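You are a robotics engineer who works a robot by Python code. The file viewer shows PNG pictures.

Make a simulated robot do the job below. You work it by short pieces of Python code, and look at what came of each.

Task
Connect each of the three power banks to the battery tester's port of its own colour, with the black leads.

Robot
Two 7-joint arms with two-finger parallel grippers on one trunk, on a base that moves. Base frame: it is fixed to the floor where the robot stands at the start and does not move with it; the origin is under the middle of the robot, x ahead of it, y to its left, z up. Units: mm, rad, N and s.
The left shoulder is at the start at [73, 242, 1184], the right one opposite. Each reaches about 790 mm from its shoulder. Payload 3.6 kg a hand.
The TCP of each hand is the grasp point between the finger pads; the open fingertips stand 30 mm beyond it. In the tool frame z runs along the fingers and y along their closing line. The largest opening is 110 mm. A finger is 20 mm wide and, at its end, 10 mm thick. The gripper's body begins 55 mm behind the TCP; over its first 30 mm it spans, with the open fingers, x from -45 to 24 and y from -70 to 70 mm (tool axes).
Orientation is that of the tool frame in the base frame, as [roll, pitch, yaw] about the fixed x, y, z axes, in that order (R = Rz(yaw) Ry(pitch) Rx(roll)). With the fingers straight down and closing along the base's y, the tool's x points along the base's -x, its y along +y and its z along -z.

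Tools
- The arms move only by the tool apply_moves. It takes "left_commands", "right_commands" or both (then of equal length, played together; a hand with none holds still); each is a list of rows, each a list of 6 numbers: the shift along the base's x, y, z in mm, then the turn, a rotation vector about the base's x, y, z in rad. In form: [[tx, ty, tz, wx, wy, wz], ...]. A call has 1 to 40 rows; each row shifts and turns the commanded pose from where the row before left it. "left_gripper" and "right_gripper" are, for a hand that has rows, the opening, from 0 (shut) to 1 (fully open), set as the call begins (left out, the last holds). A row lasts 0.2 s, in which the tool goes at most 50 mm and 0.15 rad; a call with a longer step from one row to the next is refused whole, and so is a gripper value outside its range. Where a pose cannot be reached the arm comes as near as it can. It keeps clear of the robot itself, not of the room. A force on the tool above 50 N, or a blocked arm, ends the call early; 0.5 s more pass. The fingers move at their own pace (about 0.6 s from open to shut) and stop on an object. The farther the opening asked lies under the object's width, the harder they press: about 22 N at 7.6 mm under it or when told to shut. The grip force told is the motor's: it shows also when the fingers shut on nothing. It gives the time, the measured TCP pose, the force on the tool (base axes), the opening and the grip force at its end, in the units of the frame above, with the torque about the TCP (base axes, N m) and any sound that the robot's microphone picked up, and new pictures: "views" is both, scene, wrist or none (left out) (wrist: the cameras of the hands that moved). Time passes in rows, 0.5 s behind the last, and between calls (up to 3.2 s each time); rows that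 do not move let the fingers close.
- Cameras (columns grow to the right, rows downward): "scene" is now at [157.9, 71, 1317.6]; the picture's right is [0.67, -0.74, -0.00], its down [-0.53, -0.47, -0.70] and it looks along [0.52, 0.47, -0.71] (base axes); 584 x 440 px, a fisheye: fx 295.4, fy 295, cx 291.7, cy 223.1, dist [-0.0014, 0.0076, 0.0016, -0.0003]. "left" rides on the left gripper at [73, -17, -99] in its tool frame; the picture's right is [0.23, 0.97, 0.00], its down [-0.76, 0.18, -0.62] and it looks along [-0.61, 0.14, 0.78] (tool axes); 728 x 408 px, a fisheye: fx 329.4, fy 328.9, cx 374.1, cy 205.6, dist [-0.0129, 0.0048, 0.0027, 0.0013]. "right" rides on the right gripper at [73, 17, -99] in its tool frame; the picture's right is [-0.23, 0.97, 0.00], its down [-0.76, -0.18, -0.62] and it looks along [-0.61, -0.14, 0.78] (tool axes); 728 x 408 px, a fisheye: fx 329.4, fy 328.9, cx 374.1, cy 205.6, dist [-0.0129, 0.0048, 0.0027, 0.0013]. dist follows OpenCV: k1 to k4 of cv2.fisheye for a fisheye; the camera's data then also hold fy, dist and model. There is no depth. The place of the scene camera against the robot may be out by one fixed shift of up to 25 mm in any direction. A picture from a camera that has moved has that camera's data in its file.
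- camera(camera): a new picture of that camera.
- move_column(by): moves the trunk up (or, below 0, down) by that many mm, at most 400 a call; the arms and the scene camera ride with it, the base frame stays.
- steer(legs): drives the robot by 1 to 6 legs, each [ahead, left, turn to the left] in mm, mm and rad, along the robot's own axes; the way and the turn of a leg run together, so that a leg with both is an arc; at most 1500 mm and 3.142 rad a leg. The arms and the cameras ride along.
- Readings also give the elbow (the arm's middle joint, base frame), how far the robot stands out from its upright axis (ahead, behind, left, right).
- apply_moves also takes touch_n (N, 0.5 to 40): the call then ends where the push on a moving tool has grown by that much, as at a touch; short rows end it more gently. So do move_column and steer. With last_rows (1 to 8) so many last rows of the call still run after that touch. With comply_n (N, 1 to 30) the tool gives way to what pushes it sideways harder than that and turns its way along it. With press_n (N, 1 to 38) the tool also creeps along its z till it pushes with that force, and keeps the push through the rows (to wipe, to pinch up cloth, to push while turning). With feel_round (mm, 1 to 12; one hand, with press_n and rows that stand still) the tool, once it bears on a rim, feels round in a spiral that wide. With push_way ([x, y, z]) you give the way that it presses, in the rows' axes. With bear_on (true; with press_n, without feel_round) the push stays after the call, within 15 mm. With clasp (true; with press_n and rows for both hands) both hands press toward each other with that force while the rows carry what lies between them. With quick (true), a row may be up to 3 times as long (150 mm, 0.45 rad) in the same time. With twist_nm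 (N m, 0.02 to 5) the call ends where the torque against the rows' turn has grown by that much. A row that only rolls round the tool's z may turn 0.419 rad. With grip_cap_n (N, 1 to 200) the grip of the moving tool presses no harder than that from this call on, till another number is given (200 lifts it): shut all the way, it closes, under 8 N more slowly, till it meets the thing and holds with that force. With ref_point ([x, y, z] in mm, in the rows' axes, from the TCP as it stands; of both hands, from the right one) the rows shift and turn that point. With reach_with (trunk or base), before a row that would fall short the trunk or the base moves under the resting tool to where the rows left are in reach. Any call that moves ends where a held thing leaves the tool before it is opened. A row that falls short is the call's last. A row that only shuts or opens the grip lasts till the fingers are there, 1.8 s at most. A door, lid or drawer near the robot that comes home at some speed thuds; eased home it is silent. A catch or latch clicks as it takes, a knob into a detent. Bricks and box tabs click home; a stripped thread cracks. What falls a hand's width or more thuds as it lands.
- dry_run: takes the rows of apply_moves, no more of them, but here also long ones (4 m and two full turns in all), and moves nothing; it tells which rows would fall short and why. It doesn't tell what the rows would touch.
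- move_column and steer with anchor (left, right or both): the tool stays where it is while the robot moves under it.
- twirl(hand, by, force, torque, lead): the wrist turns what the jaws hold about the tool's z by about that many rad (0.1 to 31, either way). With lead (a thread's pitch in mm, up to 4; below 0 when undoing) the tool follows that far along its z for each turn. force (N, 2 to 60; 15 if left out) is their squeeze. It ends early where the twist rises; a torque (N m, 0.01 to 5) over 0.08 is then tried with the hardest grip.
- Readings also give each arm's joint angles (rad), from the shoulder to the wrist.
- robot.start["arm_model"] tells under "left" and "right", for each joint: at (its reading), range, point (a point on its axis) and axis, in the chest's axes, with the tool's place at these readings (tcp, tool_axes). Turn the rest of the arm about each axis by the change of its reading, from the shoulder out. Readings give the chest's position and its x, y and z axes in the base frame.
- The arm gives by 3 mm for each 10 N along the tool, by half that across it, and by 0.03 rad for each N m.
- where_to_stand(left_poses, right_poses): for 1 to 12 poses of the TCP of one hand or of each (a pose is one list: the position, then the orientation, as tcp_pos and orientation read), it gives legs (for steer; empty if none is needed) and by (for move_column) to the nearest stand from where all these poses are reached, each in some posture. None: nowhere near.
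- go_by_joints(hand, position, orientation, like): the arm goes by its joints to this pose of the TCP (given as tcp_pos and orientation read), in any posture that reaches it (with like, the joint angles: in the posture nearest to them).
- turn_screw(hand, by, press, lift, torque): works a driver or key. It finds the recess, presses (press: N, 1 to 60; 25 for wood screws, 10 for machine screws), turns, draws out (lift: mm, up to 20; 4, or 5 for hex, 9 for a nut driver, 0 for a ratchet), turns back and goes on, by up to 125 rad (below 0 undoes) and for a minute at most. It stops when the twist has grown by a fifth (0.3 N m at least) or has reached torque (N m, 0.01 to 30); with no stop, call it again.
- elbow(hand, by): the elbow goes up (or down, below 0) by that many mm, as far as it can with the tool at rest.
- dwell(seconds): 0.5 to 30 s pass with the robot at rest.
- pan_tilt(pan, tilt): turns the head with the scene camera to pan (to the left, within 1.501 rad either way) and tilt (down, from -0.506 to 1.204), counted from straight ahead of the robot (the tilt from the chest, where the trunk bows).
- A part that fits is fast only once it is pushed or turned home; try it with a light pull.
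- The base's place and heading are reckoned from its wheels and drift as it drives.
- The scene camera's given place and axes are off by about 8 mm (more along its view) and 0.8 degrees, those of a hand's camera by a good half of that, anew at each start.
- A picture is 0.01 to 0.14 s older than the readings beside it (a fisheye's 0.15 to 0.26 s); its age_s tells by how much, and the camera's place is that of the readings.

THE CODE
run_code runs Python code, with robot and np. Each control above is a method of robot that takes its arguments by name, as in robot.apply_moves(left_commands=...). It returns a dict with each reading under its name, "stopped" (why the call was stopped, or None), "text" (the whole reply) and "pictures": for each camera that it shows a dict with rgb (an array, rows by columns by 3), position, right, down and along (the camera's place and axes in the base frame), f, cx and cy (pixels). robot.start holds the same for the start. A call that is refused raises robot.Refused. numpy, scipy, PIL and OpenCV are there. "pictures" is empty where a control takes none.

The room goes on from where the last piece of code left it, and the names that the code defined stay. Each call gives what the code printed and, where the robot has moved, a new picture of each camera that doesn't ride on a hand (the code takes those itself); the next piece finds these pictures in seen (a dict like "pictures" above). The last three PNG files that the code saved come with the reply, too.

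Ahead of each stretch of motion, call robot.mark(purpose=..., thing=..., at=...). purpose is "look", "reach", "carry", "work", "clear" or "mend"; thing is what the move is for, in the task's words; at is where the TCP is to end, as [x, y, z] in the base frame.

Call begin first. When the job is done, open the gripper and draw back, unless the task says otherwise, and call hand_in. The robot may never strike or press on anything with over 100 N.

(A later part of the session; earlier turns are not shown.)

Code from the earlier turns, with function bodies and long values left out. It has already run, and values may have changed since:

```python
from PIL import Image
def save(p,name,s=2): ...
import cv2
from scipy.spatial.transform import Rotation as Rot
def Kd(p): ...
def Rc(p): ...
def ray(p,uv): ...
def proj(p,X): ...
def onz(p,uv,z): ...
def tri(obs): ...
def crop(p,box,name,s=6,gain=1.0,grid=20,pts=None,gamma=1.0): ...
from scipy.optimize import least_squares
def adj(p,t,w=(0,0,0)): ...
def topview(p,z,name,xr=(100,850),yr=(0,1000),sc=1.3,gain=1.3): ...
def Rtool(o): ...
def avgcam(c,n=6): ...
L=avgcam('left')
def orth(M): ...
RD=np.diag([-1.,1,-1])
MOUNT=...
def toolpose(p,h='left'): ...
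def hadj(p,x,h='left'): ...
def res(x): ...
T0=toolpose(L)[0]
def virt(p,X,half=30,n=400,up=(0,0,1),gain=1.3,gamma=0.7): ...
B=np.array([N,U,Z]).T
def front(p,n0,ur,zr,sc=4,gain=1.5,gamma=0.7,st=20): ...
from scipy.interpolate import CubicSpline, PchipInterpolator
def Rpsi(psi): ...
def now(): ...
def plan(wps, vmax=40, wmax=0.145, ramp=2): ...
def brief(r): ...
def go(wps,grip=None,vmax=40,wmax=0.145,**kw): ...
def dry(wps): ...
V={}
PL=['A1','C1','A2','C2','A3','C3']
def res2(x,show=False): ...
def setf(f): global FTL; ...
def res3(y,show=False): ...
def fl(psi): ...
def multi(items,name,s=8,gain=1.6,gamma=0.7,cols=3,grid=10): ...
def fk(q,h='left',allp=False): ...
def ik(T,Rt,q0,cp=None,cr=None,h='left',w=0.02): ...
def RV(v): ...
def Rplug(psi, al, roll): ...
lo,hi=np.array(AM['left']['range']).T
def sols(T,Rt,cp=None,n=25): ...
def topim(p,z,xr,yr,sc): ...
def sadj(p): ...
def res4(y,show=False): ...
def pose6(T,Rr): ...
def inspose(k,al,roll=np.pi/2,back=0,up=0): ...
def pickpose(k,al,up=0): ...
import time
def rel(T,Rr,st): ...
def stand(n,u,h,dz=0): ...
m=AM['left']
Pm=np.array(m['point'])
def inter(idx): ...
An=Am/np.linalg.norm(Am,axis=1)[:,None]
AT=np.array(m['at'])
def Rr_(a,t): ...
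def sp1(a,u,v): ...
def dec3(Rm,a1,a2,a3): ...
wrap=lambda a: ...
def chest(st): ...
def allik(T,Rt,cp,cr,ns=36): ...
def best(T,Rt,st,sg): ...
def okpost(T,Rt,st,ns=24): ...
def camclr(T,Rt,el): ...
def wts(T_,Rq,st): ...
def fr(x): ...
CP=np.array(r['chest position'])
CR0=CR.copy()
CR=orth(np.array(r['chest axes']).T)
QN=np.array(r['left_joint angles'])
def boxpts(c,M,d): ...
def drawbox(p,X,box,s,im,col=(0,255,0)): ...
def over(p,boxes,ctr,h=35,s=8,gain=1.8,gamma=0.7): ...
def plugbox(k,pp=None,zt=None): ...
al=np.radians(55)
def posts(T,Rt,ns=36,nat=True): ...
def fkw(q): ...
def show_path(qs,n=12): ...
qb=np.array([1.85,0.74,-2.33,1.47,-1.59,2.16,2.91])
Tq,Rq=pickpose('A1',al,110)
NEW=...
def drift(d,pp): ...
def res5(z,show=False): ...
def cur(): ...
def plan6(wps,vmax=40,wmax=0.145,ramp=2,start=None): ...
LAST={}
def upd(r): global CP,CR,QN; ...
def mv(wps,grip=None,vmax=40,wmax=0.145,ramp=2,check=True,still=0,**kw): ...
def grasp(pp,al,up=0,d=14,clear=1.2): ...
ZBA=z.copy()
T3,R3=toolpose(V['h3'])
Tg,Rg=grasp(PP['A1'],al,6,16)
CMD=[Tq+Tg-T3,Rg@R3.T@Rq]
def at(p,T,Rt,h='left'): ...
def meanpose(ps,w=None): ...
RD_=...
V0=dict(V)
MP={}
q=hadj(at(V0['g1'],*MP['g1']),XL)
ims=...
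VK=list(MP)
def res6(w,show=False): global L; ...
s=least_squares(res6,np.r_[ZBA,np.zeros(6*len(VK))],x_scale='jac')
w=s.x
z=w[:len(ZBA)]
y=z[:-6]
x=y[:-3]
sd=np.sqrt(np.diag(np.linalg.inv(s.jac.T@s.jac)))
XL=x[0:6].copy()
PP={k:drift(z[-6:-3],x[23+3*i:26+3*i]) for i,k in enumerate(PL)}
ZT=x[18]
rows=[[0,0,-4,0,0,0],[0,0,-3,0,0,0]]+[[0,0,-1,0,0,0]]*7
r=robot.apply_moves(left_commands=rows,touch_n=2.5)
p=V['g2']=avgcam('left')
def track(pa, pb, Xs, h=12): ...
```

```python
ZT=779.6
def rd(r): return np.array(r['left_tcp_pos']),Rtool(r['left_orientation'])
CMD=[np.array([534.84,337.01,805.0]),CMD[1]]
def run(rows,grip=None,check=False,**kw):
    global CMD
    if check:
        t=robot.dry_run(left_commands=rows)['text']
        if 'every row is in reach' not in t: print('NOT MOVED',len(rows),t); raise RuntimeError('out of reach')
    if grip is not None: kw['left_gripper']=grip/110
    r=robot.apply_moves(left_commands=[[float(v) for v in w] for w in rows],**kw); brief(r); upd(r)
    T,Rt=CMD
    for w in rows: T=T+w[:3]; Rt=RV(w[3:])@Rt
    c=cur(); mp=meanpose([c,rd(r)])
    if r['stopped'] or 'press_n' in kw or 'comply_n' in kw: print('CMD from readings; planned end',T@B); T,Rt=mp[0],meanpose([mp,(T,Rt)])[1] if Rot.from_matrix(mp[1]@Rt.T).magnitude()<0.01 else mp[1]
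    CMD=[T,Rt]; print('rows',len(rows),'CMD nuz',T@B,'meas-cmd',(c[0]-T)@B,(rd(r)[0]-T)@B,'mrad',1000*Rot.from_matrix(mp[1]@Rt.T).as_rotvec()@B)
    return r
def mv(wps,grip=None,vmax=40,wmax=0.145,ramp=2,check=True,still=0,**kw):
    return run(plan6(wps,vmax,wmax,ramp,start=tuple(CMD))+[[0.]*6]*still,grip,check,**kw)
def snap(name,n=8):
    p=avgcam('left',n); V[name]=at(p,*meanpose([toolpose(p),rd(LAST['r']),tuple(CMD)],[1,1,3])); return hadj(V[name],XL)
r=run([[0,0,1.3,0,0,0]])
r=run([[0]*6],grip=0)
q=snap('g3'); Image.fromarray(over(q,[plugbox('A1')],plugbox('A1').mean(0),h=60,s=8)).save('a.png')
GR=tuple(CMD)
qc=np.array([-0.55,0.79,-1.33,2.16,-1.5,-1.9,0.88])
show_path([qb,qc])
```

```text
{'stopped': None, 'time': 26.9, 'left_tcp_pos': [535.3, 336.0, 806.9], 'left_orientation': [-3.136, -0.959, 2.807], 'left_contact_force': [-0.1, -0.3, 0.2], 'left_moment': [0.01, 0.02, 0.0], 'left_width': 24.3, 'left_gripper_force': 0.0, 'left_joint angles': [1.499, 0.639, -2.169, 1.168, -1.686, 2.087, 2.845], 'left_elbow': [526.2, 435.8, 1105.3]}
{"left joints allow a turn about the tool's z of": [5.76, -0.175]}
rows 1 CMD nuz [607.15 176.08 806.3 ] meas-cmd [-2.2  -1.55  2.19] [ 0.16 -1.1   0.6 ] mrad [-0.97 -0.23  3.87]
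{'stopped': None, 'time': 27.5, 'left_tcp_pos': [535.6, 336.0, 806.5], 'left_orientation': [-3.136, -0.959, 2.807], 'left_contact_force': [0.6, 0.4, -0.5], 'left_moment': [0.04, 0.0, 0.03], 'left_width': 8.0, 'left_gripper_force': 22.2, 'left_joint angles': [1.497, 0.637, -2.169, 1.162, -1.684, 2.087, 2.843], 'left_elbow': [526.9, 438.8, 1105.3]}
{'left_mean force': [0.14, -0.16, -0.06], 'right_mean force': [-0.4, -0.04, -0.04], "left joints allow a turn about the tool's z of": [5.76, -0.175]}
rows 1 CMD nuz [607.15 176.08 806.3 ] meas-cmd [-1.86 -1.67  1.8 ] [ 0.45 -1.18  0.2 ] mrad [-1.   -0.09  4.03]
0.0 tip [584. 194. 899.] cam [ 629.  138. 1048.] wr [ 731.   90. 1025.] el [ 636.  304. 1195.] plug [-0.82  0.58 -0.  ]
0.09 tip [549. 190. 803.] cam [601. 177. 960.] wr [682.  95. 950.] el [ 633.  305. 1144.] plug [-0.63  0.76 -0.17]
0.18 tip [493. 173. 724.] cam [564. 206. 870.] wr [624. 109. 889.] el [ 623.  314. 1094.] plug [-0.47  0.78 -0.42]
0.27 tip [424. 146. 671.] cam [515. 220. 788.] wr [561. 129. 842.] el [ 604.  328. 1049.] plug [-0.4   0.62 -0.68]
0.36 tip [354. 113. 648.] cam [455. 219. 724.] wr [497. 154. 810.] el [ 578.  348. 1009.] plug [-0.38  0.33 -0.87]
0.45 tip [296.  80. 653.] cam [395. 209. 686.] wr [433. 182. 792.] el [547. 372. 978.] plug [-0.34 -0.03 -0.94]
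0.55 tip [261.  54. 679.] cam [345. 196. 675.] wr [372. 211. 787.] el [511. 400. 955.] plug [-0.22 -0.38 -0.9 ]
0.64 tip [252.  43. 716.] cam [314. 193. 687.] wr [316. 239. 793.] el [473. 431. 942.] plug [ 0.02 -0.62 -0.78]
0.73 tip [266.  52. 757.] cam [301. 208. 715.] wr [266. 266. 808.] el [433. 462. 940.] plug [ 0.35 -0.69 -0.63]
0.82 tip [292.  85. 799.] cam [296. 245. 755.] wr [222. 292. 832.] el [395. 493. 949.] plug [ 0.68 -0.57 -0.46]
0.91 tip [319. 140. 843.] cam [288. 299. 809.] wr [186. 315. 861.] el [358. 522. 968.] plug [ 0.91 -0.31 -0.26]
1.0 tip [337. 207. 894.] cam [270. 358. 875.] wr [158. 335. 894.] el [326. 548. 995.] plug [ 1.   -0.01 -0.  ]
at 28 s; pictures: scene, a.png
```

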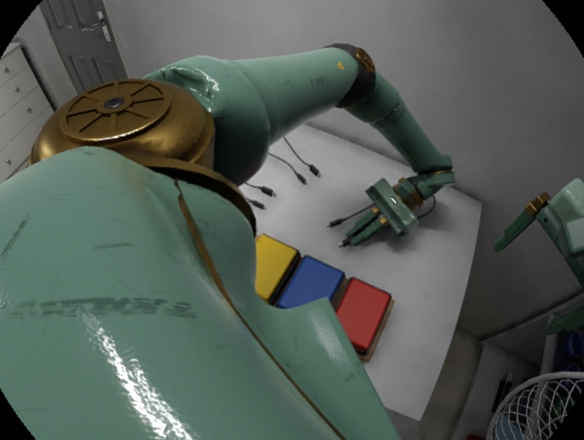

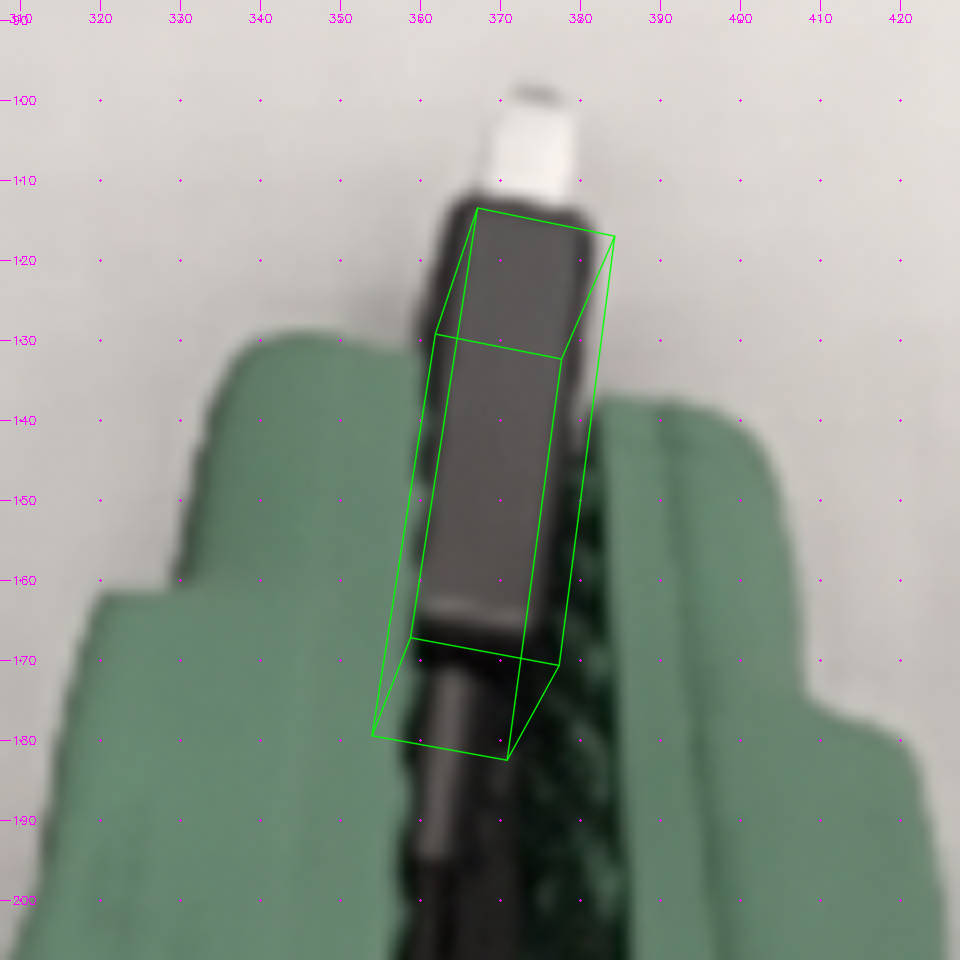

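```python
def sim(rows,q0,start,cp=None,cr=None,sub=2,show=False):
    T,Rt=start; q=np.array(q0,float); out=[]
    for w in rows:
        w=np.array(w)
        for j in range(sub):
            T=T+w[:3]/sub; Rt=RV(w[3:]/sub)@Rt; q,e,el=ik(T,Rt,q,cp,cr)
        out.append((q,e,el))
        if show: print(len(out),q,round(e,3),'tip',((T+30*Rt[:,2])@B).round(),'wr',((T-190*Rt[:,2])@B).round(),'el',(el@B).round(),'plug',(Rt@[np.cos(al),0,np.sin(al)])@B)
    return out
print(sim([[1,-.3,-20,0,0,0]]*5,[1.841,0.744,-2.318,1.478,-1.602,2.164,2.911],(Tq,Rq))[-1])
print(sim([np.r_[np.array([511,353.5,880])-T0,0,0,-3.517]/25]*25,robot.start['left_joint angles'],(T0,RD),np.array([52.7,0,1186.6]),CR0)[-1])
# vectorised FK
TA=orth(np.array(m['tool_axes']).T); TCP0=np.array(m['tcp'])
def fkv(Q):
    n=len(Q); Rm=np.tile(np.eye(3),(n,1,1)); t=np.zeros((n,3))
    for i in range(7):
        if i==3: el=Rm@Pm[3]+t
        Ri=Rot.from_rotvec(np.outer(Q[:,i]-AT[i],An[i])).as_matrix()
        t=t+np.einsum('nij,nj->ni',Rm,Pm[i]-Ri@Pm[i]); Rm=Rm@Ri
    return (Rm@TCP0+t)@CR.T+CP,CR@Rm@TA,el@CR.T+CP
HP=np.array([[0,0,30,15],[15,0,50,8],[0,0,-20,22],[0,45,-80,32],[0,-45,-80,32],[-28,0,-80,25],[83,-19,-112,25],[0,0,-130,42],[0,0,-190,55]])
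def sdbox(P_,a,b):
    c=(np.array(a)+b)/2; h=(np.array(b)-a)/2; d=np.abs(P_-c)-h
    return np.linalg.norm(np.maximum(d,0),axis=-1)+np.minimum(d.max(-1),0)
def clearance(Q):
    T,Rt,el=fkv(Q); W=T-190*Rt[:,:,2]
    P_=np.concatenate([T[:,None]+np.einsum('nij,kj->nki',Rt,HP[:,:3]),np.stack([el,(el+W)/2,(el+3*W)/4],1)],1); rad=np.r_[HP[:,3],58,42,42]
    Pn=P_@B
    env=np.minimum.reduce([sdbox(Pn,(320,-80,740),(850,1030,780)),sdbox(Pn,(378,55,780),(498,345,842)),sdbox(Pn,(375,358,780),(490,530,863)),850-Pn[...,0]])-rad
    r_=LAST['r']; bx=np.array(r_['robot x, y, heading'][:2]); Pc=(P_-CP)@CR
    body=np.minimum(np.linalg.norm(P_[...,:2]-bx,axis=-1)-115,sdbox(Pc,(-100,-150,-220),(110,150,250)))-rad
    rh=np.array(r_['right_tcp_pos']); rhand=sdbox(P_,rh+[-90,-75,-30],rh+[50,75,250])-rad
    return env,np.minimum(body,rhand),T,Rt,el
def optpath(q0,q1,n=16,cl=35,zmax=1000,init=None,mg=0.12,wt=1.0):
    ts=np.linspace(0,1,n)[:,None]; Q0=np.array(q0)*(1-ts)+np.array(q1)*ts
    if init is not None: Q0=Q0+np.sin(np.pi*ts)*init
    e0=clearance(Q0[[0,-1]])[0]; need=np.minimum(cl,np.minimum(e0[0]+ts*(n-1)*18,e0[1]+(1-ts)*(n-1)*18))
    def f(v):
        Q=np.vstack([q0,v.reshape(-1,7),q1]); env,body,T,Rt,el=clearance(Q); tip=T+30*Rt[:,:,2]
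        return np.concatenate([np.diff(Q,axis=0).ravel(),np.diff(Q,2,axis=0).ravel(),wt*np.diff(tip,axis=0).ravel()/120,np.diff(Rt,axis=0).ravel()*.7,np.maximum(0,need-env)[1:-1].ravel()/10,np.maximum(0,10-body)[1:-1].ravel()/10,
          np.maximum(0,tip[:,2]-zmax)/30,np.maximum(0,lo+mg-Q)[1:-1].ravel()*10,np.maximum(0,Q-hi+mg)[1:-1].ravel()*10])
    s=least_squares(f,Q0[1:-1].ravel(),max_nfev=60)
    return np.vstack([q0,s.x.reshape(-1,7),q1]),s.cost
def qrows(Q,end,vmax=40,wmax=0.145):
    T,Rt,el=fkv(Q); ts=np.linspace(0,1,len(Q))
    d0,d1=CMD[0]-T[0],end[0]-T[-1]
    return plan6([(T[i]+d0*(1-ts[i])+d1*ts[i],Rt[i]) for i in range(1,len(Q)-1)]+[end],vmax,wmax,start=tuple(CMD))
tgt=inspose('Bblue',al,back=38,up=35)
for s_ in posts(*tgt):
    if s_[0]>0.2: print('  B',round(s_[0],2),s_[1],s_[2].round(),round(s_[3]))
qe=ik(*tgt,[-0.6,0.75,-1.15,2.05,-1.55,-1.8,0.95])[0]
t0=time.time(); Q,c=optpath(QN,qe,init=np.array([0.3,0.9,0,0.6,0,0,0])); print(c,time.time()-t0); print(Q)
rows=qrows(Q,tgt); o=sim(rows,QN,CMD,show=True); print(robot.dry_run(left_commands=rows)['text'])
```

```text
(array([ 1.57,  0.61, -2.29,  1.19, -1.57,  2.03,  2.85]), np.float64(5.462282298126143e-06), array([ 530.7 ,  430.4 , 1124.06]))
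(array([-1.15,  2.29,  0.77,  1.56,  2.11, -1.16, -2.62]), np.float64(7.957978252507724e-06), array([ 290.62,  462.5 , 1222.85]))
  B 0.49 [-0.2   0.75 -1.69  2.03 -1.13 -2.28  1.06] [369. 502. 951.] 72
  B 0.49 [-0.39  0.75 -1.46  2.03 -1.34 -2.05  0.99] [339. 525. 969.] 83
  B 0.49 [-0.58  0.72 -1.23  2.03 -1.52 -1.86  0.97] [306. 542. 988.] 94
  B 0.41 [-0.75  0.66 -1.03  2.03 -1.69 -1.69  0.97] [ 271.  551. 1007.] 103
  B 0.27 [-0.89  0.57 -0.84  2.03 -1.86 -1.53  1.01] [ 234.  554. 1027.] 109
  B 0.45 [-0.2   0.75 -1.69  2.03  0.36  2.28  2.56] [369. 502. 951.] 72
  B 0.25 [-0.39  0.75 -1.46  2.03  0.42  2.05  2.75] [339. 525. 969.] 83
3.6351167625167866 2.02356219291687
[[ 1.5   0.64 -2.17  1.16 -1.68  2.09  2.84]
 [ 1.64  0.61 -2.26  1.32 -1.63  1.96  2.86]
 [ 1.76  0.6  -2.33  1.47 -1.56  1.81  2.88]
 [ 1.87  0.63 -2.37  1.6  -1.47  1.63  2.88]
 [ 1.96  0.72 -2.38  1.72 -1.38  1.42  2.88]
 [ 2.    0.87 -2.36  1.85 -1.3   1.19  2.86]
 [ 1.97  1.06 -2.3   1.98 -1.27  0.91  2.83]
 [ 1.85  1.25 -2.2   2.12 -1.28  0.6   2.78]
 [ 1.63  1.4  -2.07  2.26 -1.35  0.25  2.7 ]
 [ 1.35  1.48 -1.92  2.35 -1.46 -0.11  2.56]
 [ 1.04  1.5  -1.77  2.39 -1.57 -0.48  2.35]
 [ 0.71  1.46 -1.62  2.4  -1.65 -0.84  2.03]
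 [ 0.36  1.36 -1.48  2.41 -1.68 -1.17  1.63]
 [-0.05  1.15 -1.41  2.41 -1.7  -1.49  1.22]
 [-0.41  0.9  -1.33  2.26 -1.64 -1.69  1.04]
 [-0.62  0.71 -1.18  2.03 -1.56 -1.81  0.96]]
1 [ 1.52  0.63 -2.17  1.2  -1.7   2.07  2.84] 0.0 tip [586. 185. 794.] wr [728.  79. 924.] el [ 627.  274. 1113.] plug [-0.79  0.61 -0.02]
2 [ 1.56  0.64 -2.16  1.28 -1.72  2.05  2.85] 0.0 tip [585. 175. 805.] wr [716.  66. 942.] el [ 630.  273. 1124.] plug [-0.74  0.67 -0.07]
3 [ 1.61  0.65 -2.13  1.4  -1.76  2.    2.86] 0.0 tip [582. 161. 818.] wr [698.  51. 969.] el [ 632.  276. 1139.] plug [-0.66  0.73 -0.15]
4 [ 1.65  0.69 -2.09  1.51 -1.78  1.94  2.87] 0.0 tip [580. 147. 831.] wr [683.  45. 996.] el [ 634.  284. 1151.] plug [-0.59  0.77 -0.24]
5 [ 1.67  0.75 -2.04  1.6  -1.78  1.87  2.87] 0.0 tip [577. 134. 842.] wr [ 675.   50. 1021.] el [ 635.  301. 1159.] plug [-0.56  0.75 -0.35]
6 [ 1.67  0.82 -1.97  1.68 -1.76  1.77  2.88] 0.0 tip [574. 122. 851.] wr [ 671.   63. 1040.] el [ 634.  323. 1161.] plug [-0.55  0.7  -0.46]
7 [ 1.66  0.89 -1.9   1.76 -1.73  1.67  2.89] 0.0 tip [571. 111. 858.] wr [ 668.   80. 1053.] el [ 631.  347. 1160.] plug [-0.55  0.63 -0.55]
8 [ 1.62  0.97 -1.84  1.82 -1.69  1.56  2.89] 0.0 tip [568. 101. 864.] wr [ 666.  100. 1060.] el [ 626.  370. 1156.] plug [-0.56  0.54 -0.63]
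9 [ 1.58  1.05 -1.78  1.88 -1.65  1.42  2.89] 0.0 tip [565.  92. 868.] wr [ 662.  120. 1064.] el [ 620.  393. 1152.] plug [-0.57  0.43 -0.7 ]
10 [ 1.53  1.12 -1.74  1.94 -1.61  1.28  2.88] 0.0 tip [563.  83. 873.] wr [ 657.  141. 1063.] el [ 611.  414. 1148.] plug [-0.57  0.31 -0.76]
11 [ 1.48  1.18 -1.7   2.   -1.56  1.12  2.87] 0.0 tip [560.  76. 877.] wr [ 648.  162. 1060.] el [ 602.  434. 1145.] plug [-0.55  0.19 -0.81]
12 [ 1.42  1.25 -1.67  2.06 -1.52  0.95  2.85] 0.0 tip [558.  69. 882.] wr [ 638.  181. 1054.] el [ 592.  453. 1143.] plug [-0.53  0.07 -0.85]
13 [ 1.36  1.31 -1.65  2.12 -1.49  0.77  2.83] 0.0 tip [555.  64. 888.] wr [ 624.  199. 1047.] el [ 582.  469. 1143.] plug [-0.48 -0.06 -0.88]
14 [ 1.31  1.36 -1.64  2.18 -1.48  0.59  2.81] 0.0 tip [553.  60. 894.] wr [ 608.  215. 1040.] el [ 572.  483. 1144.] plug [-0.41 -0.17 -0.9 ]
15 [ 1.26  1.4  -1.65  2.23 -1.47  0.41  2.77] 0.0 tip [550.  58. 901.] wr [ 592.  229. 1032.] el [ 563.  494. 1145.] plug [-0.33 -0.28 -0.9 ]
16 [ 1.21  1.44 -1.66  2.28 -1.47  0.24  2.72] 0.0 tip [547.  57. 909.] wr [ 577.  242. 1025.] el [ 556.  503. 1146.] plug [-0.25 -0.38 -0.89]
17 [ 1.18  1.46 -1.68  2.32 -1.54  0.08  2.72] 0.0 tip [544.  57. 917.] wr [ 562.  252. 1018.] el [ 550.  510. 1148.] plug [-0.15 -0.46 -0.88]
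18 [ 0.83  1.48 -1.38  2.35 -1.33 -0.04  2.4 ] 0.0 tip [541.  58. 925.] wr [ 549.  261. 1011.] el [ 541.  518. 1143.] plug [-0.05 -0.53 -0.85]
19 [ 0.75  1.49 -1.36  2.37 -1.54 -0.17  2.52] 0.0 tip [537.  60. 934.] wr [ 537.  268. 1003.] el [ 538.  522. 1143.] plug [ 0.05 -0.6  -0.8 ]
20 [ 0.72  1.5  -1.38  2.38 -1.57 -0.3   2.45] 0.0 tip [534.  62. 942.] wr [527. 275. 997.] el [ 536.  524. 1144.] plug [ 0.14 -0.65 -0.75]
21 [ 0.69  1.5  -1.4   2.39 -1.59 -0.42  2.37] 0.0 tip [529.  64. 949.] wr [517. 280. 989.] el [ 534.  525. 1143.] plug [ 0.23 -0.69 -0.68]
22 [ 0.66  1.5  -1.43  2.39 -1.62 -0.55  2.28] 0.0 tip [524.  67. 956.] wr [507. 285. 980.] el [ 533.  526. 1140.] plug [ 0.31 -0.73 -0.6 ]
23 [ 0.63  1.49 -1.45  2.39 -1.64 -0.66  2.19] 0.0 tip [517.  71. 962.] wr [497. 290. 971.] el [ 532.  525. 1136.] plug [ 0.39 -0.77 -0.51]
24 [ 0.59  1.47 -1.47  2.39 -1.66 -0.77  2.09] 0.0 tip [508.  75. 967.] wr [486. 293. 962.] el [ 532.  525. 1130.] plug [ 0.46 -0.79 -0.41]
25 [ 0.55  1.45 -1.49  2.4  -1.67 -0.89  1.97] 0.0 tip [499.  79. 974.] wr [472. 296. 953.] el [ 531.  524. 1123.] plug [ 0.53 -0.79 -0.3 ]
26 [ 0.52  1.42 -1.51  2.39 -1.69 -1.    1.87] 0.0 tip [488.  83. 982.] wr [459. 298. 944.] el [ 530.  522. 1113.] plug [ 0.58 -0.79 -0.18]
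27 [ 0.47  1.38 -1.53  2.39 -1.69 -1.12  1.73] 0.0 tip [475.  89. 988.] wr [440. 299. 935.] el [ 528.  519. 1100.] plug [ 0.64 -0.76 -0.06]
28 [ 0.38  1.33 -1.57  2.42 -1.64 -1.26  1.53] 0.0 tip [458.  98. 990.] wr [404. 303. 928.] el [ 521.  518. 1082.] plug [ 0.72 -0.69  0.01]
29 [ 0.28  1.25 -1.61  2.43 -1.61 -1.42  1.36] 0.0 tip [438. 112. 990.] wr [363. 307. 921.] el [ 509.  516. 1058.] plug [ 0.8  -0.59  0.07]
30 [ 0.17  1.16 -1.65  2.41 -1.62 -1.59  1.21] 0.0 tip [414. 130. 989.] wr [318. 313. 914.] el [ 489.  515. 1031.] plug [ 0.87 -0.48  0.12]
31 [ 0.04  1.06 -1.67  2.37 -1.58 -1.73  1.11] 0.0 tip [390. 146. 971.] wr [271. 320. 909.] el [ 461.  515. 1006.] plug [ 0.92 -0.37  0.08]
32 [-0.07  0.97 -1.67  2.31 -1.5  -1.84  1.06] 0.0 tip [373. 160. 944.] wr [233. 324. 902.] el [432. 516. 987.] plug [ 0.96 -0.27  0.01]
33 [-0.17  0.88 -1.64  2.22 -1.43 -1.95  1.03] 0.0 tip [357. 175. 916.] wr [200. 328. 890.] el [402. 517. 975.] plug [ 0.98 -0.17 -0.02]
34 [-0.26  0.82 -1.59  2.13 -1.35 -2.05  1.02] 0.0 tip [343. 191. 888.] wr [174. 331. 876.] el [374. 518. 967.] plug [ 1.   -0.08 -0.02]
35 [-0.31  0.77 -1.55  2.06 -1.3  -2.1   1.01] 0.0 tip [337. 201. 869.] wr [160. 332. 865.] el [357. 519. 964.] plug [ 1.   -0.03 -0.01]
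36 [-0.33  0.75 -1.53  2.03 -1.27 -2.12  1.01] 0.0 tip [334. 206. 859.] wr [154. 332. 859.] el [349. 519. 963.] plug [ 1. -0.  0.]
left hand would fall short: row 32, 33, 34 (row 32: the arm would meet the robot's body; short by 8.0 mm and 0.035 rad; another posture of the arm reaches the last pose; with reach_with the robot looks for a place from which the rows are in reach)
at 28 s; pictures: scene
```

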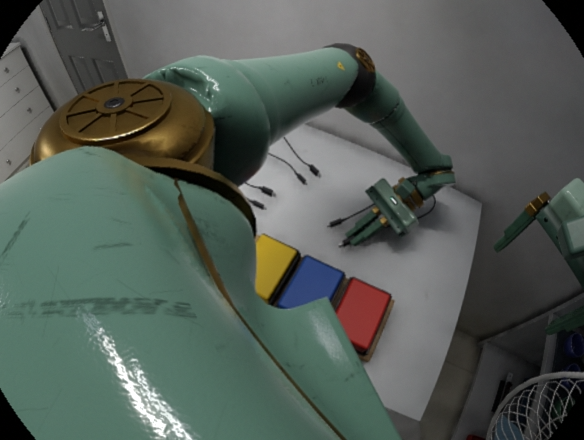

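```python
print([round(camclr(*fkw(q))) for q,e,el in o])
def camv(T,Rt,el):
    W=T-190*Rt[:,:,2]; c=T+Rt@np.array([83,-19,-112.]); d=el-W; t=np.clip(((c-W)*d).sum(1)/(d*d).sum(1),0,1); return np.linalg.norm(W+t[:,None]*d-c,axis=1)
def optpath(q0,q1,n=16,cl=35,zmax=960,init=None,mg=0.12,wt=1.0,q4max=2.33,extra=None,Q0=None):
    ts=np.linspace(0,1,n)[:,None]
    if Q0 is None:
        Q0=np.array(q0)*(1-ts)+np.array(q1)*ts
        if init is not None: Q0=Q0+np.sin(np.pi*ts)*init
    e0=clearance(Q0[[0,-1]])[0]; need=np.minimum(cl,np.minimum(e0[0]+ts*(n-1)*18,e0[1]+(1-ts)*(n-1)*18))
    def f(v):
        Q=np.vstack([q0,v.reshape(-1,7),q1]); env,body,T,Rt,el=clearance(Q); tip=T+30*Rt[:,:,2]
        return np.concatenate([np.diff(Q,axis=0).ravel(),np.diff(Q,2,axis=0).ravel(),wt*np.diff(tip,axis=0).ravel()/120,np.diff(Rt,axis=0).ravel()*.7,np.maximum(0,need-env)[1:-1].ravel()/10,np.maximum(0,10-body)[1:-1].ravel()/10,
          np.maximum(0,tip[:,2]-zmax)/30,np.maximum(0,lo+mg-Q)[1:-1].ravel()*10,np.maximum(0,Q-hi+mg)[1:-1].ravel()*10,np.maximum(0,Q[:,3]-q4max)*10,np.maximum(0,85-camv(T,Rt,el))/20]+([extra(Q,tip@B,Rt,el@B)] if extra else []))
    s=least_squares(f,Q0[1:-1].ravel(),max_nfev=60)
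    return np.vstack([q0,s.x.reshape(-1,7),q1]),s.cost
def summ(rows,step=3):
    o=sim(rows,QN,CMD); Q=np.array([v[0] for v in o]); env,body,T,Rt,el=clearance(Q); cc=camv(T,Rt,el)
    for i in sorted(set(list(range(0,len(Q),step))+[len(Q)-1])):
        print(i+1,Q[i],'tip',((T[i]+30*Rt[i][:,2])@B).round(),'el',(el[i]@B).round(),'z',Rt[i][:,2]@B,'x',Rt[i][:,0]@B,'env',round(env[i].min()),env[i].argmin(),'cam',round(cc[i]))
    print('max ik err',round(max(v[1] for v in o),3),'min arm clearance',env[:,3:].min().round(),'|',robot.dry_run(left_commands=rows)['text'] if len(rows)<=40 else 'too long')
Q,c=optpath(QN,qe,init=np.array([0.3,0.9,0,0.6,0,0,0])); rows=qrows(Q,tgt); summ(rows)
```

```text
[78, 80, 81, 83, 86, 90, 94, 98, 103, 108, 112, 115, 115, 115, 115, 115, 115, 115, 115, 115, 115, 115, 115, 115, 115, 115, 115, 115, 115, 112, 105, 99, 92, 85, 81, 80]
1 [ 1.51  0.65 -2.16  1.19 -1.69  2.06  2.84] tip [589. 188. 790.] el [ 627.  279. 1111.] z [-0.65  0.46 -0.6 ] x [-0.47  0.38  0.8 ] env -5 0 cam 79
4 [ 1.58  0.81 -2.06  1.45 -1.75  1.81  2.85] tip [605. 172. 802.] el [ 632.  323. 1138.] z [-0.51  0.34 -0.79] x [-0.45  0.68  0.58] env 7 1 cam 87
7 [ 1.63  1.01 -1.96  1.76 -1.85  1.54  2.86] tip [616. 154. 820.] el [ 623.  382. 1156.] z [-0.32  0.11 -0.94] x [-0.37  0.9   0.23] env 17 1 cam 99
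10 [ 1.65  1.24 -1.9   2.07 -1.99  1.26  2.89] tip [612. 141. 850.] el [ 597.  448. 1165.] z [-0.12 -0.18 -0.98] x [-0.21  0.97 -0.15] env 40 1 cam 110
13 [ 1.58  1.4  -1.91  2.24 -2.21  0.89  2.9 ] tip [614. 129. 858.] el [ 567.  492. 1163.] z [ 0.06 -0.44 -0.9 ] x [ 0.05  0.9  -0.44] env 46 1 cam 115
16 [ 1.48  1.54 -1.95  2.33 -2.31  0.38  2.91] tip [587. 110. 880.] el [ 538.  524. 1164.] z [ 0.08 -0.72 -0.69] x [ 0.28  0.68 -0.68] env 68 1 cam 115
19 [ 1.27  1.6  -1.91  2.33 -2.4  -0.12  2.85] tip [546. 103. 906.] el [ 523.  538. 1166.] z [-0.02 -0.9  -0.43] x [ 0.54  0.36 -0.76] env 59 4 cam 115
22 [ 1.11  1.54 -2.19  2.4  -1.73 -0.77  2.31] tip [472. 118. 918.] el [ 526.  533. 1150.] z [ 0.06 -0.99 -0.15] x [ 0.43  0.16 -0.89] env -11 6 cam 115
25 [ 0.76  1.27 -2.31  2.45 -1.36 -1.43  2.3 ] tip [408. 138. 912.] el [ 539.  499. 1079.] z [ 0.3  -0.95 -0.08] x [ 0.1   0.11 -0.99] env -2 6 cam 115
28 [ 0.39  1.01 -2.21  2.38 -1.18 -1.92  2.02] tip [366. 162. 904.] el [498. 481. 999.] z [ 0.52 -0.85 -0.07] x [ 0.26  0.24 -0.94] env 30 6 cam 115
31 [ 0.18  0.87 -2.08  2.29 -1.05 -2.23  1.73] tip [356. 179. 898.] el [452. 478. 962.] z [ 0.69 -0.72 -0.06] x [ 0.46  0.49 -0.74] env 36 1 cam 107
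34 [ 0.06  0.77 -1.98  2.16 -0.96 -2.43  1.47] tip [343. 195. 881.] el [416. 476. 943.] z [ 0.78 -0.63 -0.02] x [ 0.56  0.72 -0.41] env 22 9 cam 85
37 [-0.    0.72 -1.93  2.04 -0.87 -2.54  1.24] tip [335. 205. 862.] el [397. 474. 935.] z [ 0.82 -0.58 -0.  ] x [ 0.58  0.81 -0.05] env 14 9 cam 62
38 [-0.01  0.72 -1.92  2.03 -0.86 -2.56  1.21] tip [334. 206. 859.] el [395. 474. 934.] z [ 0.82 -0.57 -0.  ] x [ 0.57  0.82 -0.  ] env 13 9 cam 59
max ik err 0.0 min arm clearance -24.0 | every row is in reach
at 28 s; pictures: scene
```

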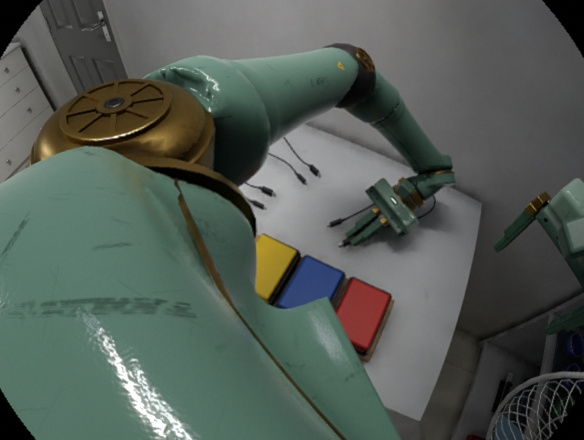

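```python
def clearance(Q):
    T,Rt,el=fkv(Q); W=T-190*Rt[:,:,2]
    P_=np.concatenate([T[:,None]+np.einsum('nij,kj->nki',Rt,HP[:,:3]),np.stack([el,(el+W)/2,(el+3*W)/4],1)],1); rad=np.r_[HP[:,3],58,42,42]
    Pn=P_@B
    env=np.minimum.reduce([sdbox(Pn,(320,-80,740),(850,1030,780)),sdbox(Pn,(378,55,700),(498,345,842)),sdbox(Pn,(375,358,700),(490,530,863)),850-Pn[...,0]])-rad
    r_=LAST['r']; bx=np.array(r_['robot x, y, heading'][:2]); Pc=(P_-CP)@CR
    body=np.minimum(np.linalg.norm(P_[...,:2]-bx,axis=-1)-115,sdbox(Pc,(-100,-160,-235),(120,160,250)))-rad
    rh=np.array(r_['right_tcp_pos']); rhand=sdbox(P_,rh+[-90,-75,-30],rh+[50,75,250])-rad
    return env,np.minimum(body,rhand),T,Rt,el
Qi=np.array([[1.5,0.64,-2.17,1.16,-1.68,2.09,2.84],[1.87,0.63,-2.37,1.6,-1.47,1.63,2.88],[1.97,1.06,-2.3,1.98,-1.27,0.91,2.83],[1.35,1.48,-1.92,2.35,-1.46,-0.11,2.56],[0.36,1.36,-1.48,2.41,-1.68,-1.17,1.63],qe]); Qi[0]=QN
Qi=CubicSpline(np.linspace(0,1,6),Qi)(np.linspace(0,1,22))
ex=lambda Q,tip,Rt,el: np.r_[np.maximum(0,130-tip[:,1])/40,np.maximum(0,np.minimum(860,789+np.arange(len(Q))*20)-tip[:,2])/20]
Q,c=optpath(QN,qe,n=22,Q0=Qi,zmax=950,q4max=2.4,extra=ex,cl=30); rows=qrows(Q,tgt); summ(rows)
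```

```text
1 [ 1.51  0.67 -2.15  1.21 -1.68  2.06  2.85] tip [588. 187. 795.] el [ 628.  283. 1114.] z [-0.66  0.45 -0.6 ] x [-0.47  0.37  0.8 ] env 0 0 cam 79
4 [ 1.61  0.9  -2.    1.53 -1.67  1.83  2.88] tip [595. 169. 833.] el [ 629.  351. 1148.] z [-0.58  0.23 -0.78] x [-0.49  0.66  0.57] env 38 1 cam 87
7 [ 1.64  1.13 -1.88  1.8  -1.67  1.56  2.83] tip [597. 155. 860.] el [ 611.  418. 1161.] z [-0.46 -0.04 -0.89] x [-0.46  0.87  0.2 ] env 57 1 cam 97
10 [ 1.58  1.33 -1.81  2.02 -1.67  1.22  2.71] tip [596. 145. 869.] el [ 582.  473. 1163.] z [-0.31 -0.31 -0.9 ] x [-0.32  0.92 -0.21] env 59 1 cam 110
13 [ 1.52  1.5  -1.8   2.19 -1.68  0.83  2.56] tip [591. 136. 882.] el [ 547.  515. 1167.] z [-0.15 -0.55 -0.82] x [-0.09  0.84 -0.54] env 70 1 cam 115
16 [ 1.46  1.64 -1.86  2.32 -1.71  0.43  2.37] tip [584. 130. 900.] el [ 516.  544. 1173.] z [-0.   -0.73 -0.68] x [ 0.22  0.66 -0.72] env 87 1 cam 115
19 [ 1.56  1.74 -2.11  2.38 -1.33  0.06  1.69] tip [572. 130. 919.] el [ 489.  563. 1173.] z [ 0.09 -0.86 -0.49] x [ 0.55  0.46 -0.7 ] env 79 4 cam 115
22 [ 1.87  1.83 -2.57  2.39  0.75  0.26 -1.05] tip [546. 130. 934.] el [ 459.  577. 1149.] z [ 0.13 -0.95 -0.27] x [ 0.82  0.26 -0.51] env 53 4 cam 115
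25 [ 1.42  1.6  -2.57  2.41  0.88  1.02 -2.19] tip [488. 140. 947.] el [ 511.  547. 1158.] z [ 0.19 -0.98 -0.01] x [ 0.96  0.19 -0.22] env 30 4 cam 115
28 [ 0.04  1.19 -1.74  2.4   0.6   1.66 -3.  ] tip [388. 167. 946.] el [ 476.  532. 1043.] z [ 0.49 -0.86  0.12] x [ 0.85  0.45 -0.26] env 19 6 cam 109
31 [-0.81  0.71 -0.94  2.13  0.46  1.51 -3.  ] tip [343. 195. 879.] el [ 279.  564. 1025.] z [ 0.76 -0.65  0.  ] x [ 0.65  0.76 -0.11] env 29 1 cam 110
33 [-0.91  0.55 -0.81  2.03  0.38  1.51 -3.  ] tip [334. 206. 859.] el [ 228.  554. 1030.] z [ 0.82 -0.57 -0.  ] x [0.57 0.82 0.  ] env 18 1 cam 110
max ik err 0.0 min arm clearance 15.0 | every row is in reach
at 28 s; pictures: scene
```

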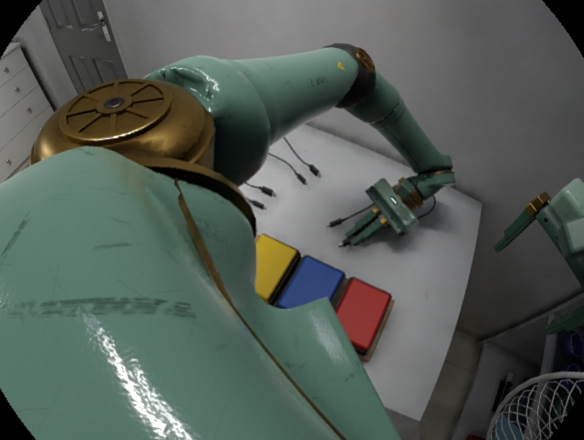

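```python
robot.mark(purpose='carry',thing='wide plug of the first black lead, to the blue power bank',at=pose6(*inspose('Bblue',al))[:3])
rw=[np.array(w) for w in rows[:15]]; rw=rw+[np.array(rows[15])*0.65,np.array(rows[15])*0.35]
r=run(rw,check=True); q=snap('c1',3); save(V['c1'],'left.png'); QP=Q.copy()
V['S4']=avgcam('scene',3); crop(V['S4'],(200,90,500,380),'a.png',4,1.3,0)
```

```text
{'stopped': None, 'time': 31.2, 'left_tcp_pos': [519.8, 308.3, 919.4], 'left_orientation': [2.915, 0.795, 1.534], 'left_contact_force': [-0.3, 0.2, 0.0], 'left_moment': [0.01, 0.02, 0.0], 'left_width': 8.0, 'left_gripper_force': 22.5, 'left_joint angles': [1.395, 1.642, -1.796, 2.321, -1.709, 0.424, 2.374], 'left_elbow': [345.6, 667.8, 1172.1]}
{"left joints allow a turn about the tool's z of": [5.236, -0.524]}
rows 17 CMD nuz [584.61 152.47 920.13] meas-cmd [-0.62 -0.86  0.52] [ 0.14  0.18 -0.73] mrad [1.23 1.1  4.23]
at 31 s; pictures: scene, left.png, a.png
```

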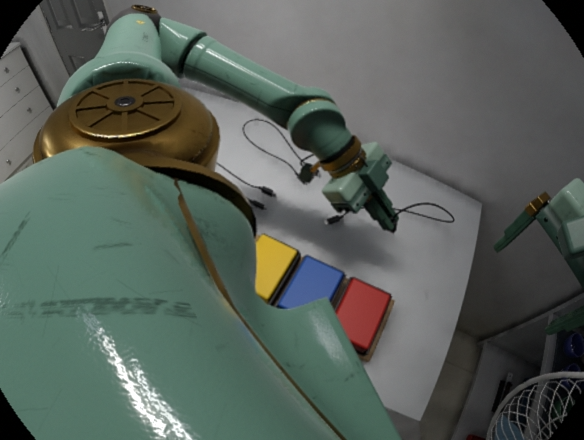

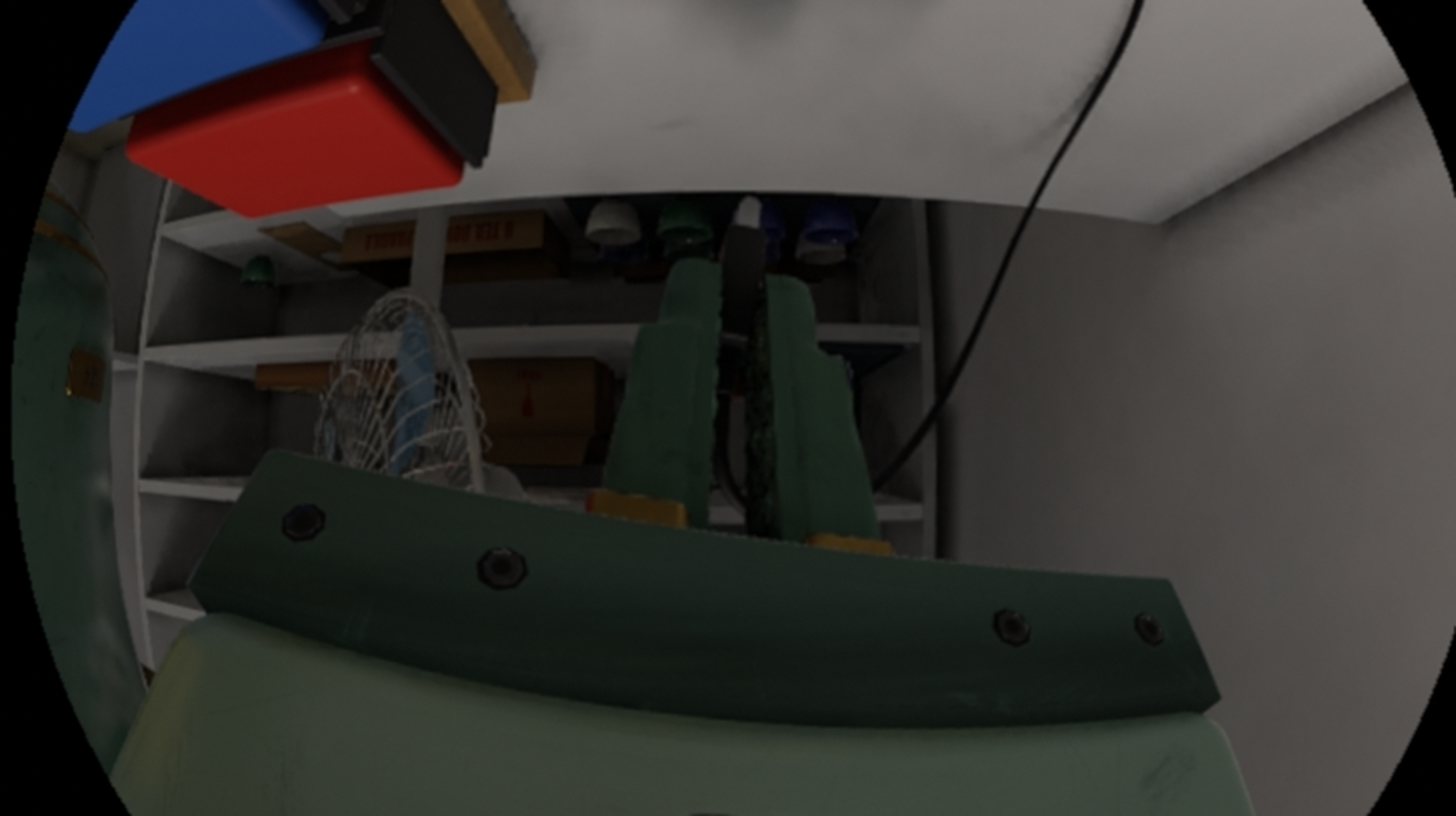

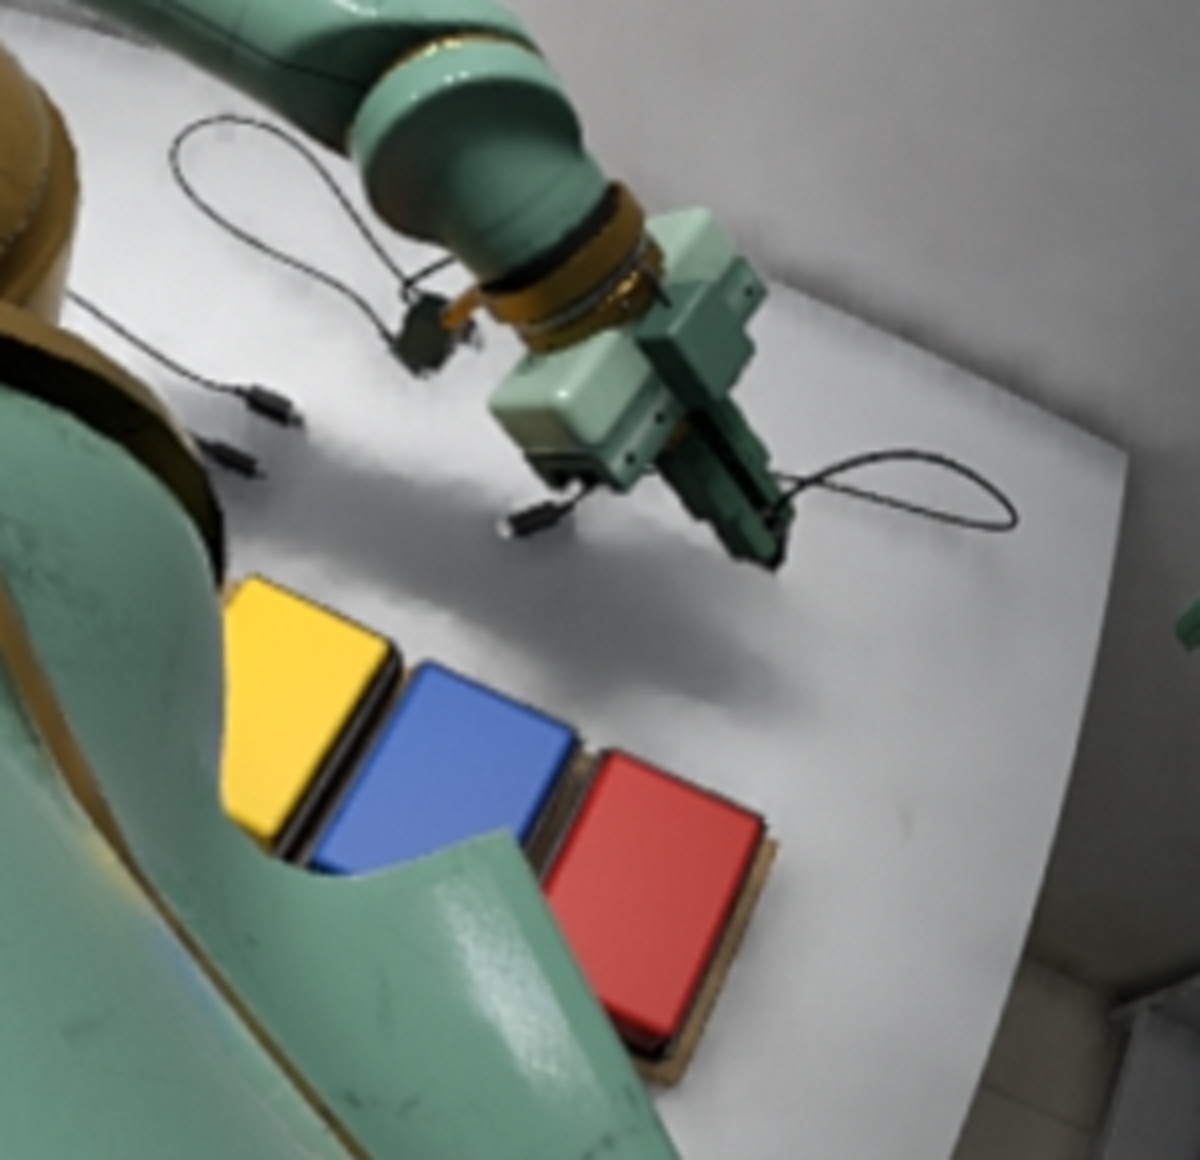

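```python
def nullv(Q):
    n=len(Q); Rm=np.tile(np.eye(3),(n,1,1)); t=np.zeros((n,3)); Ps=[];As=[]
    for i in range(7):
        Ps.append(Rm@Pm[i]+t); As.append(Rm@An[i])
        Ri=Rot.from_rotvec(np.outer(Q[:,i]-AT[i],An[i])).as_matrix()
        t=t+np.einsum('nij,nj->ni',Rm,Pm[i]-Ri@Pm[i]); Rm=Rm@Ri
    p=Rm@TCP0+t; Ps=np.stack(Ps,1); As=np.stack(As,1)
    J=np.concatenate([np.cross(As,p[:,None]-Ps)/300,As],2).transpose(0,2,1)
    v=np.stack([(-1)**i*np.linalg.det(np.delete(J,i,2)) for i in range(7)],1)
    return v/np.linalg.norm(v,axis=1,keepdims=True)
def nullcost(Q,k=6):
    M_=(Q[1:]+Q[:-1])/2; return k*(nullv(M_)*np.diff(Q,axis=0)).sum(1)
Qi=CubicSpline(np.linspace(0,1,3),[QN,[0.5,1.45,-1.5,2.38,-1.68,-0.9,1.7],qe])(np.linspace(0,1,16))
ex=lambda Q,tip,Rt,el: np.r_[np.maximum(0,110-tip[:,1])/40,nullcost(Q)]
Q,c=optpath(QN,qe,n=16,Q0=Qi,zmax=950,q4max=2.4,extra=ex,cl=30); rows=qrows(Q,tgt); summ(rows,1)
```

```text
1 [ 1.38  1.61 -1.82  2.31 -1.73  0.37  2.37] tip [579. 123. 892.] el [ 523.  538. 1171.] z [-0.01 -0.74 -0.67] x [ 0.26  0.64 -0.72] env 80 1 cam 115
2 [ 1.34  1.56 -1.86  2.29 -1.79  0.27  2.36] tip [568. 112. 879.] el [ 533.  529. 1164.] z [-0.03 -0.77 -0.64] x [ 0.34  0.59 -0.73] env 64 0 cam 115
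3 [ 1.29  1.52 -1.91  2.29 -1.86  0.12  2.33] tip [550. 107. 866.] el [ 538.  524. 1157.] z [-0.04 -0.8  -0.59] x [ 0.46  0.51 -0.73] env 42 0 cam 115
4 [ 0.99  1.54 -1.67  2.31 -2.03  0.01  2.38] tip [535. 107. 869.] el [ 533.  528. 1154.] z [-0.04 -0.84 -0.54] x [ 0.56  0.42 -0.71] env 30 0 cam 115
5 [ 0.91  1.56 -1.64  2.34 -1.94 -0.11  2.19] tip [521. 107. 880.] el [ 528.  533. 1158.] z [-0.05 -0.88 -0.47] x [ 0.65  0.33 -0.68] env 29 1 cam 115
6 [ 0.88  1.57 -1.67  2.37 -2.   -0.22  2.13] tip [502. 108. 892.] el [ 525.  536. 1160.] z [-0.06 -0.91 -0.4 ] x [ 0.73  0.23 -0.64] env 28 1 cam 115
7 [ 0.85  1.57 -1.7   2.39 -2.07 -0.32  2.08] tip [480. 107. 901.] el [ 524.  536. 1158.] z [-0.1  -0.94 -0.33] x [ 0.8   0.12 -0.58] env 30 4 cam 115
8 [ 0.82  1.55 -1.73  2.4  -2.11 -0.44  2.03] tip [461. 105. 911.] el [ 525.  535. 1153.] z [-0.13 -0.96 -0.25] x [ 0.85  0.02 -0.52] env 29 4 cam 115
9 [ 0.79  1.53 -1.76  2.4  -2.13 -0.57  1.96] tip [442. 103. 926.] el [ 527.  532. 1147.] z [-0.16 -0.98 -0.15] x [ 0.89 -0.07 -0.46] env 29 4 cam 115
10 [ 0.75  1.49 -1.79  2.4  -2.1  -0.71  1.85] tip [424. 102. 940.] el [ 530.  528. 1135.] z [-0.16 -0.99 -0.03] x [ 0.91 -0.14 -0.39] env 29 4 cam 115
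11 [ 0.68  1.42 -1.81  2.4  -1.99 -0.86  1.67] tip [409.  98. 953.] el [ 532.  521. 1116.] z [-0.11 -0.99  0.08] x [ 0.93 -0.13 -0.34] env 29 4 cam 115
12 [ 0.56  1.36 -1.83  2.43 -1.83 -1.02  1.43] tip [396. 101. 958.] el [ 528.  517. 1095.] z [ 0.01 -0.99  0.12] x [ 0.95 -0.03 -0.31] env 23 8 cam 115
13 [ 0.42  1.35 -1.9   2.45 -1.78 -1.21  1.3 ] tip [375. 132. 955.] el [ 516.  525. 1088.] z [ 0.12 -0.99  0.12] x [ 0.95  0.08 -0.31] env 17 8 cam 115
14 [ 0.31  1.31 -1.94  2.41 -1.75 -1.41  1.21] tip [365. 157. 953.] el [ 506.  528. 1075.] z [ 0.22 -0.97  0.14] x [ 0.95  0.18 -0.24] env 29 6 cam 115
15 [ 0.26  1.26 -1.93  2.36 -1.75 -1.54  1.14] tip [364. 165. 955.] el [ 500.  525. 1061.] z [ 0.27 -0.94  0.2 ] x [ 0.96  0.24 -0.14] env 29 6 cam 112
16 [ 0.23  1.19 -1.9   2.32 -1.72 -1.67  1.08] tip [367. 166. 959.] el [ 493.  519. 1041.] z [ 0.33 -0.9   0.28] x [ 0.94  0.33 -0.07] env 28 6 cam 106
17 [ 0.18  1.11 -1.86  2.27 -1.68 -1.8   1.04] tip [369. 168. 961.] el [ 482.  512. 1019.] z [ 0.4  -0.85  0.35] x [ 0.91  0.42 -0.02] env 24 6 cam 99
18 [ 0.07  0.94 -1.82  2.12 -1.59 -1.97  1.05] tip [349. 173. 932.] el [446. 500. 979.] z [ 0.51 -0.78  0.35] x [ 0.84  0.53 -0.04] env 9 6 cam 90
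19 [-0.04  0.83 -1.74  2.01 -1.48 -2.1   1.09] tip [337. 178. 904.] el [410. 495. 956.] z [ 0.62 -0.72  0.31] x [ 0.77  0.64 -0.06] env 32 6 cam 84
20 [-0.12  0.78 -1.68  1.99 -1.38 -2.17  1.08] tip [338. 186. 887.] el [389. 498. 952.] z [ 0.71 -0.66  0.24] x [ 0.69  0.72 -0.03] env 31 9 cam 79
21 [-0.2   0.76 -1.64  2.   -1.29 -2.19  1.07] tip [337. 196. 871.] el [372. 504. 953.] z [ 0.78 -0.62  0.12] x [ 0.63  0.78 -0.02] env 27 1 cam 77
22 [-0.24  0.75 -1.62  2.01 -1.23 -2.2   1.05] tip [335. 203. 863.] el [364. 508. 955.] z [ 0.81 -0.59  0.04] x [ 0.59  0.81 -0.01] env 20 1 cam 76
23 [-0.26  0.75 -1.62  2.03 -1.2  -2.2   1.04] tip [334. 206. 859.] el [360. 511. 957.] z [ 0.82 -0.57  0.  ] x [ 0.57  0.82 -0.  ] env 18 1 cam 76
max ik err 0.0 min arm clearance 9.0 | every row is in reach
at 31 s; pictures: scene
```

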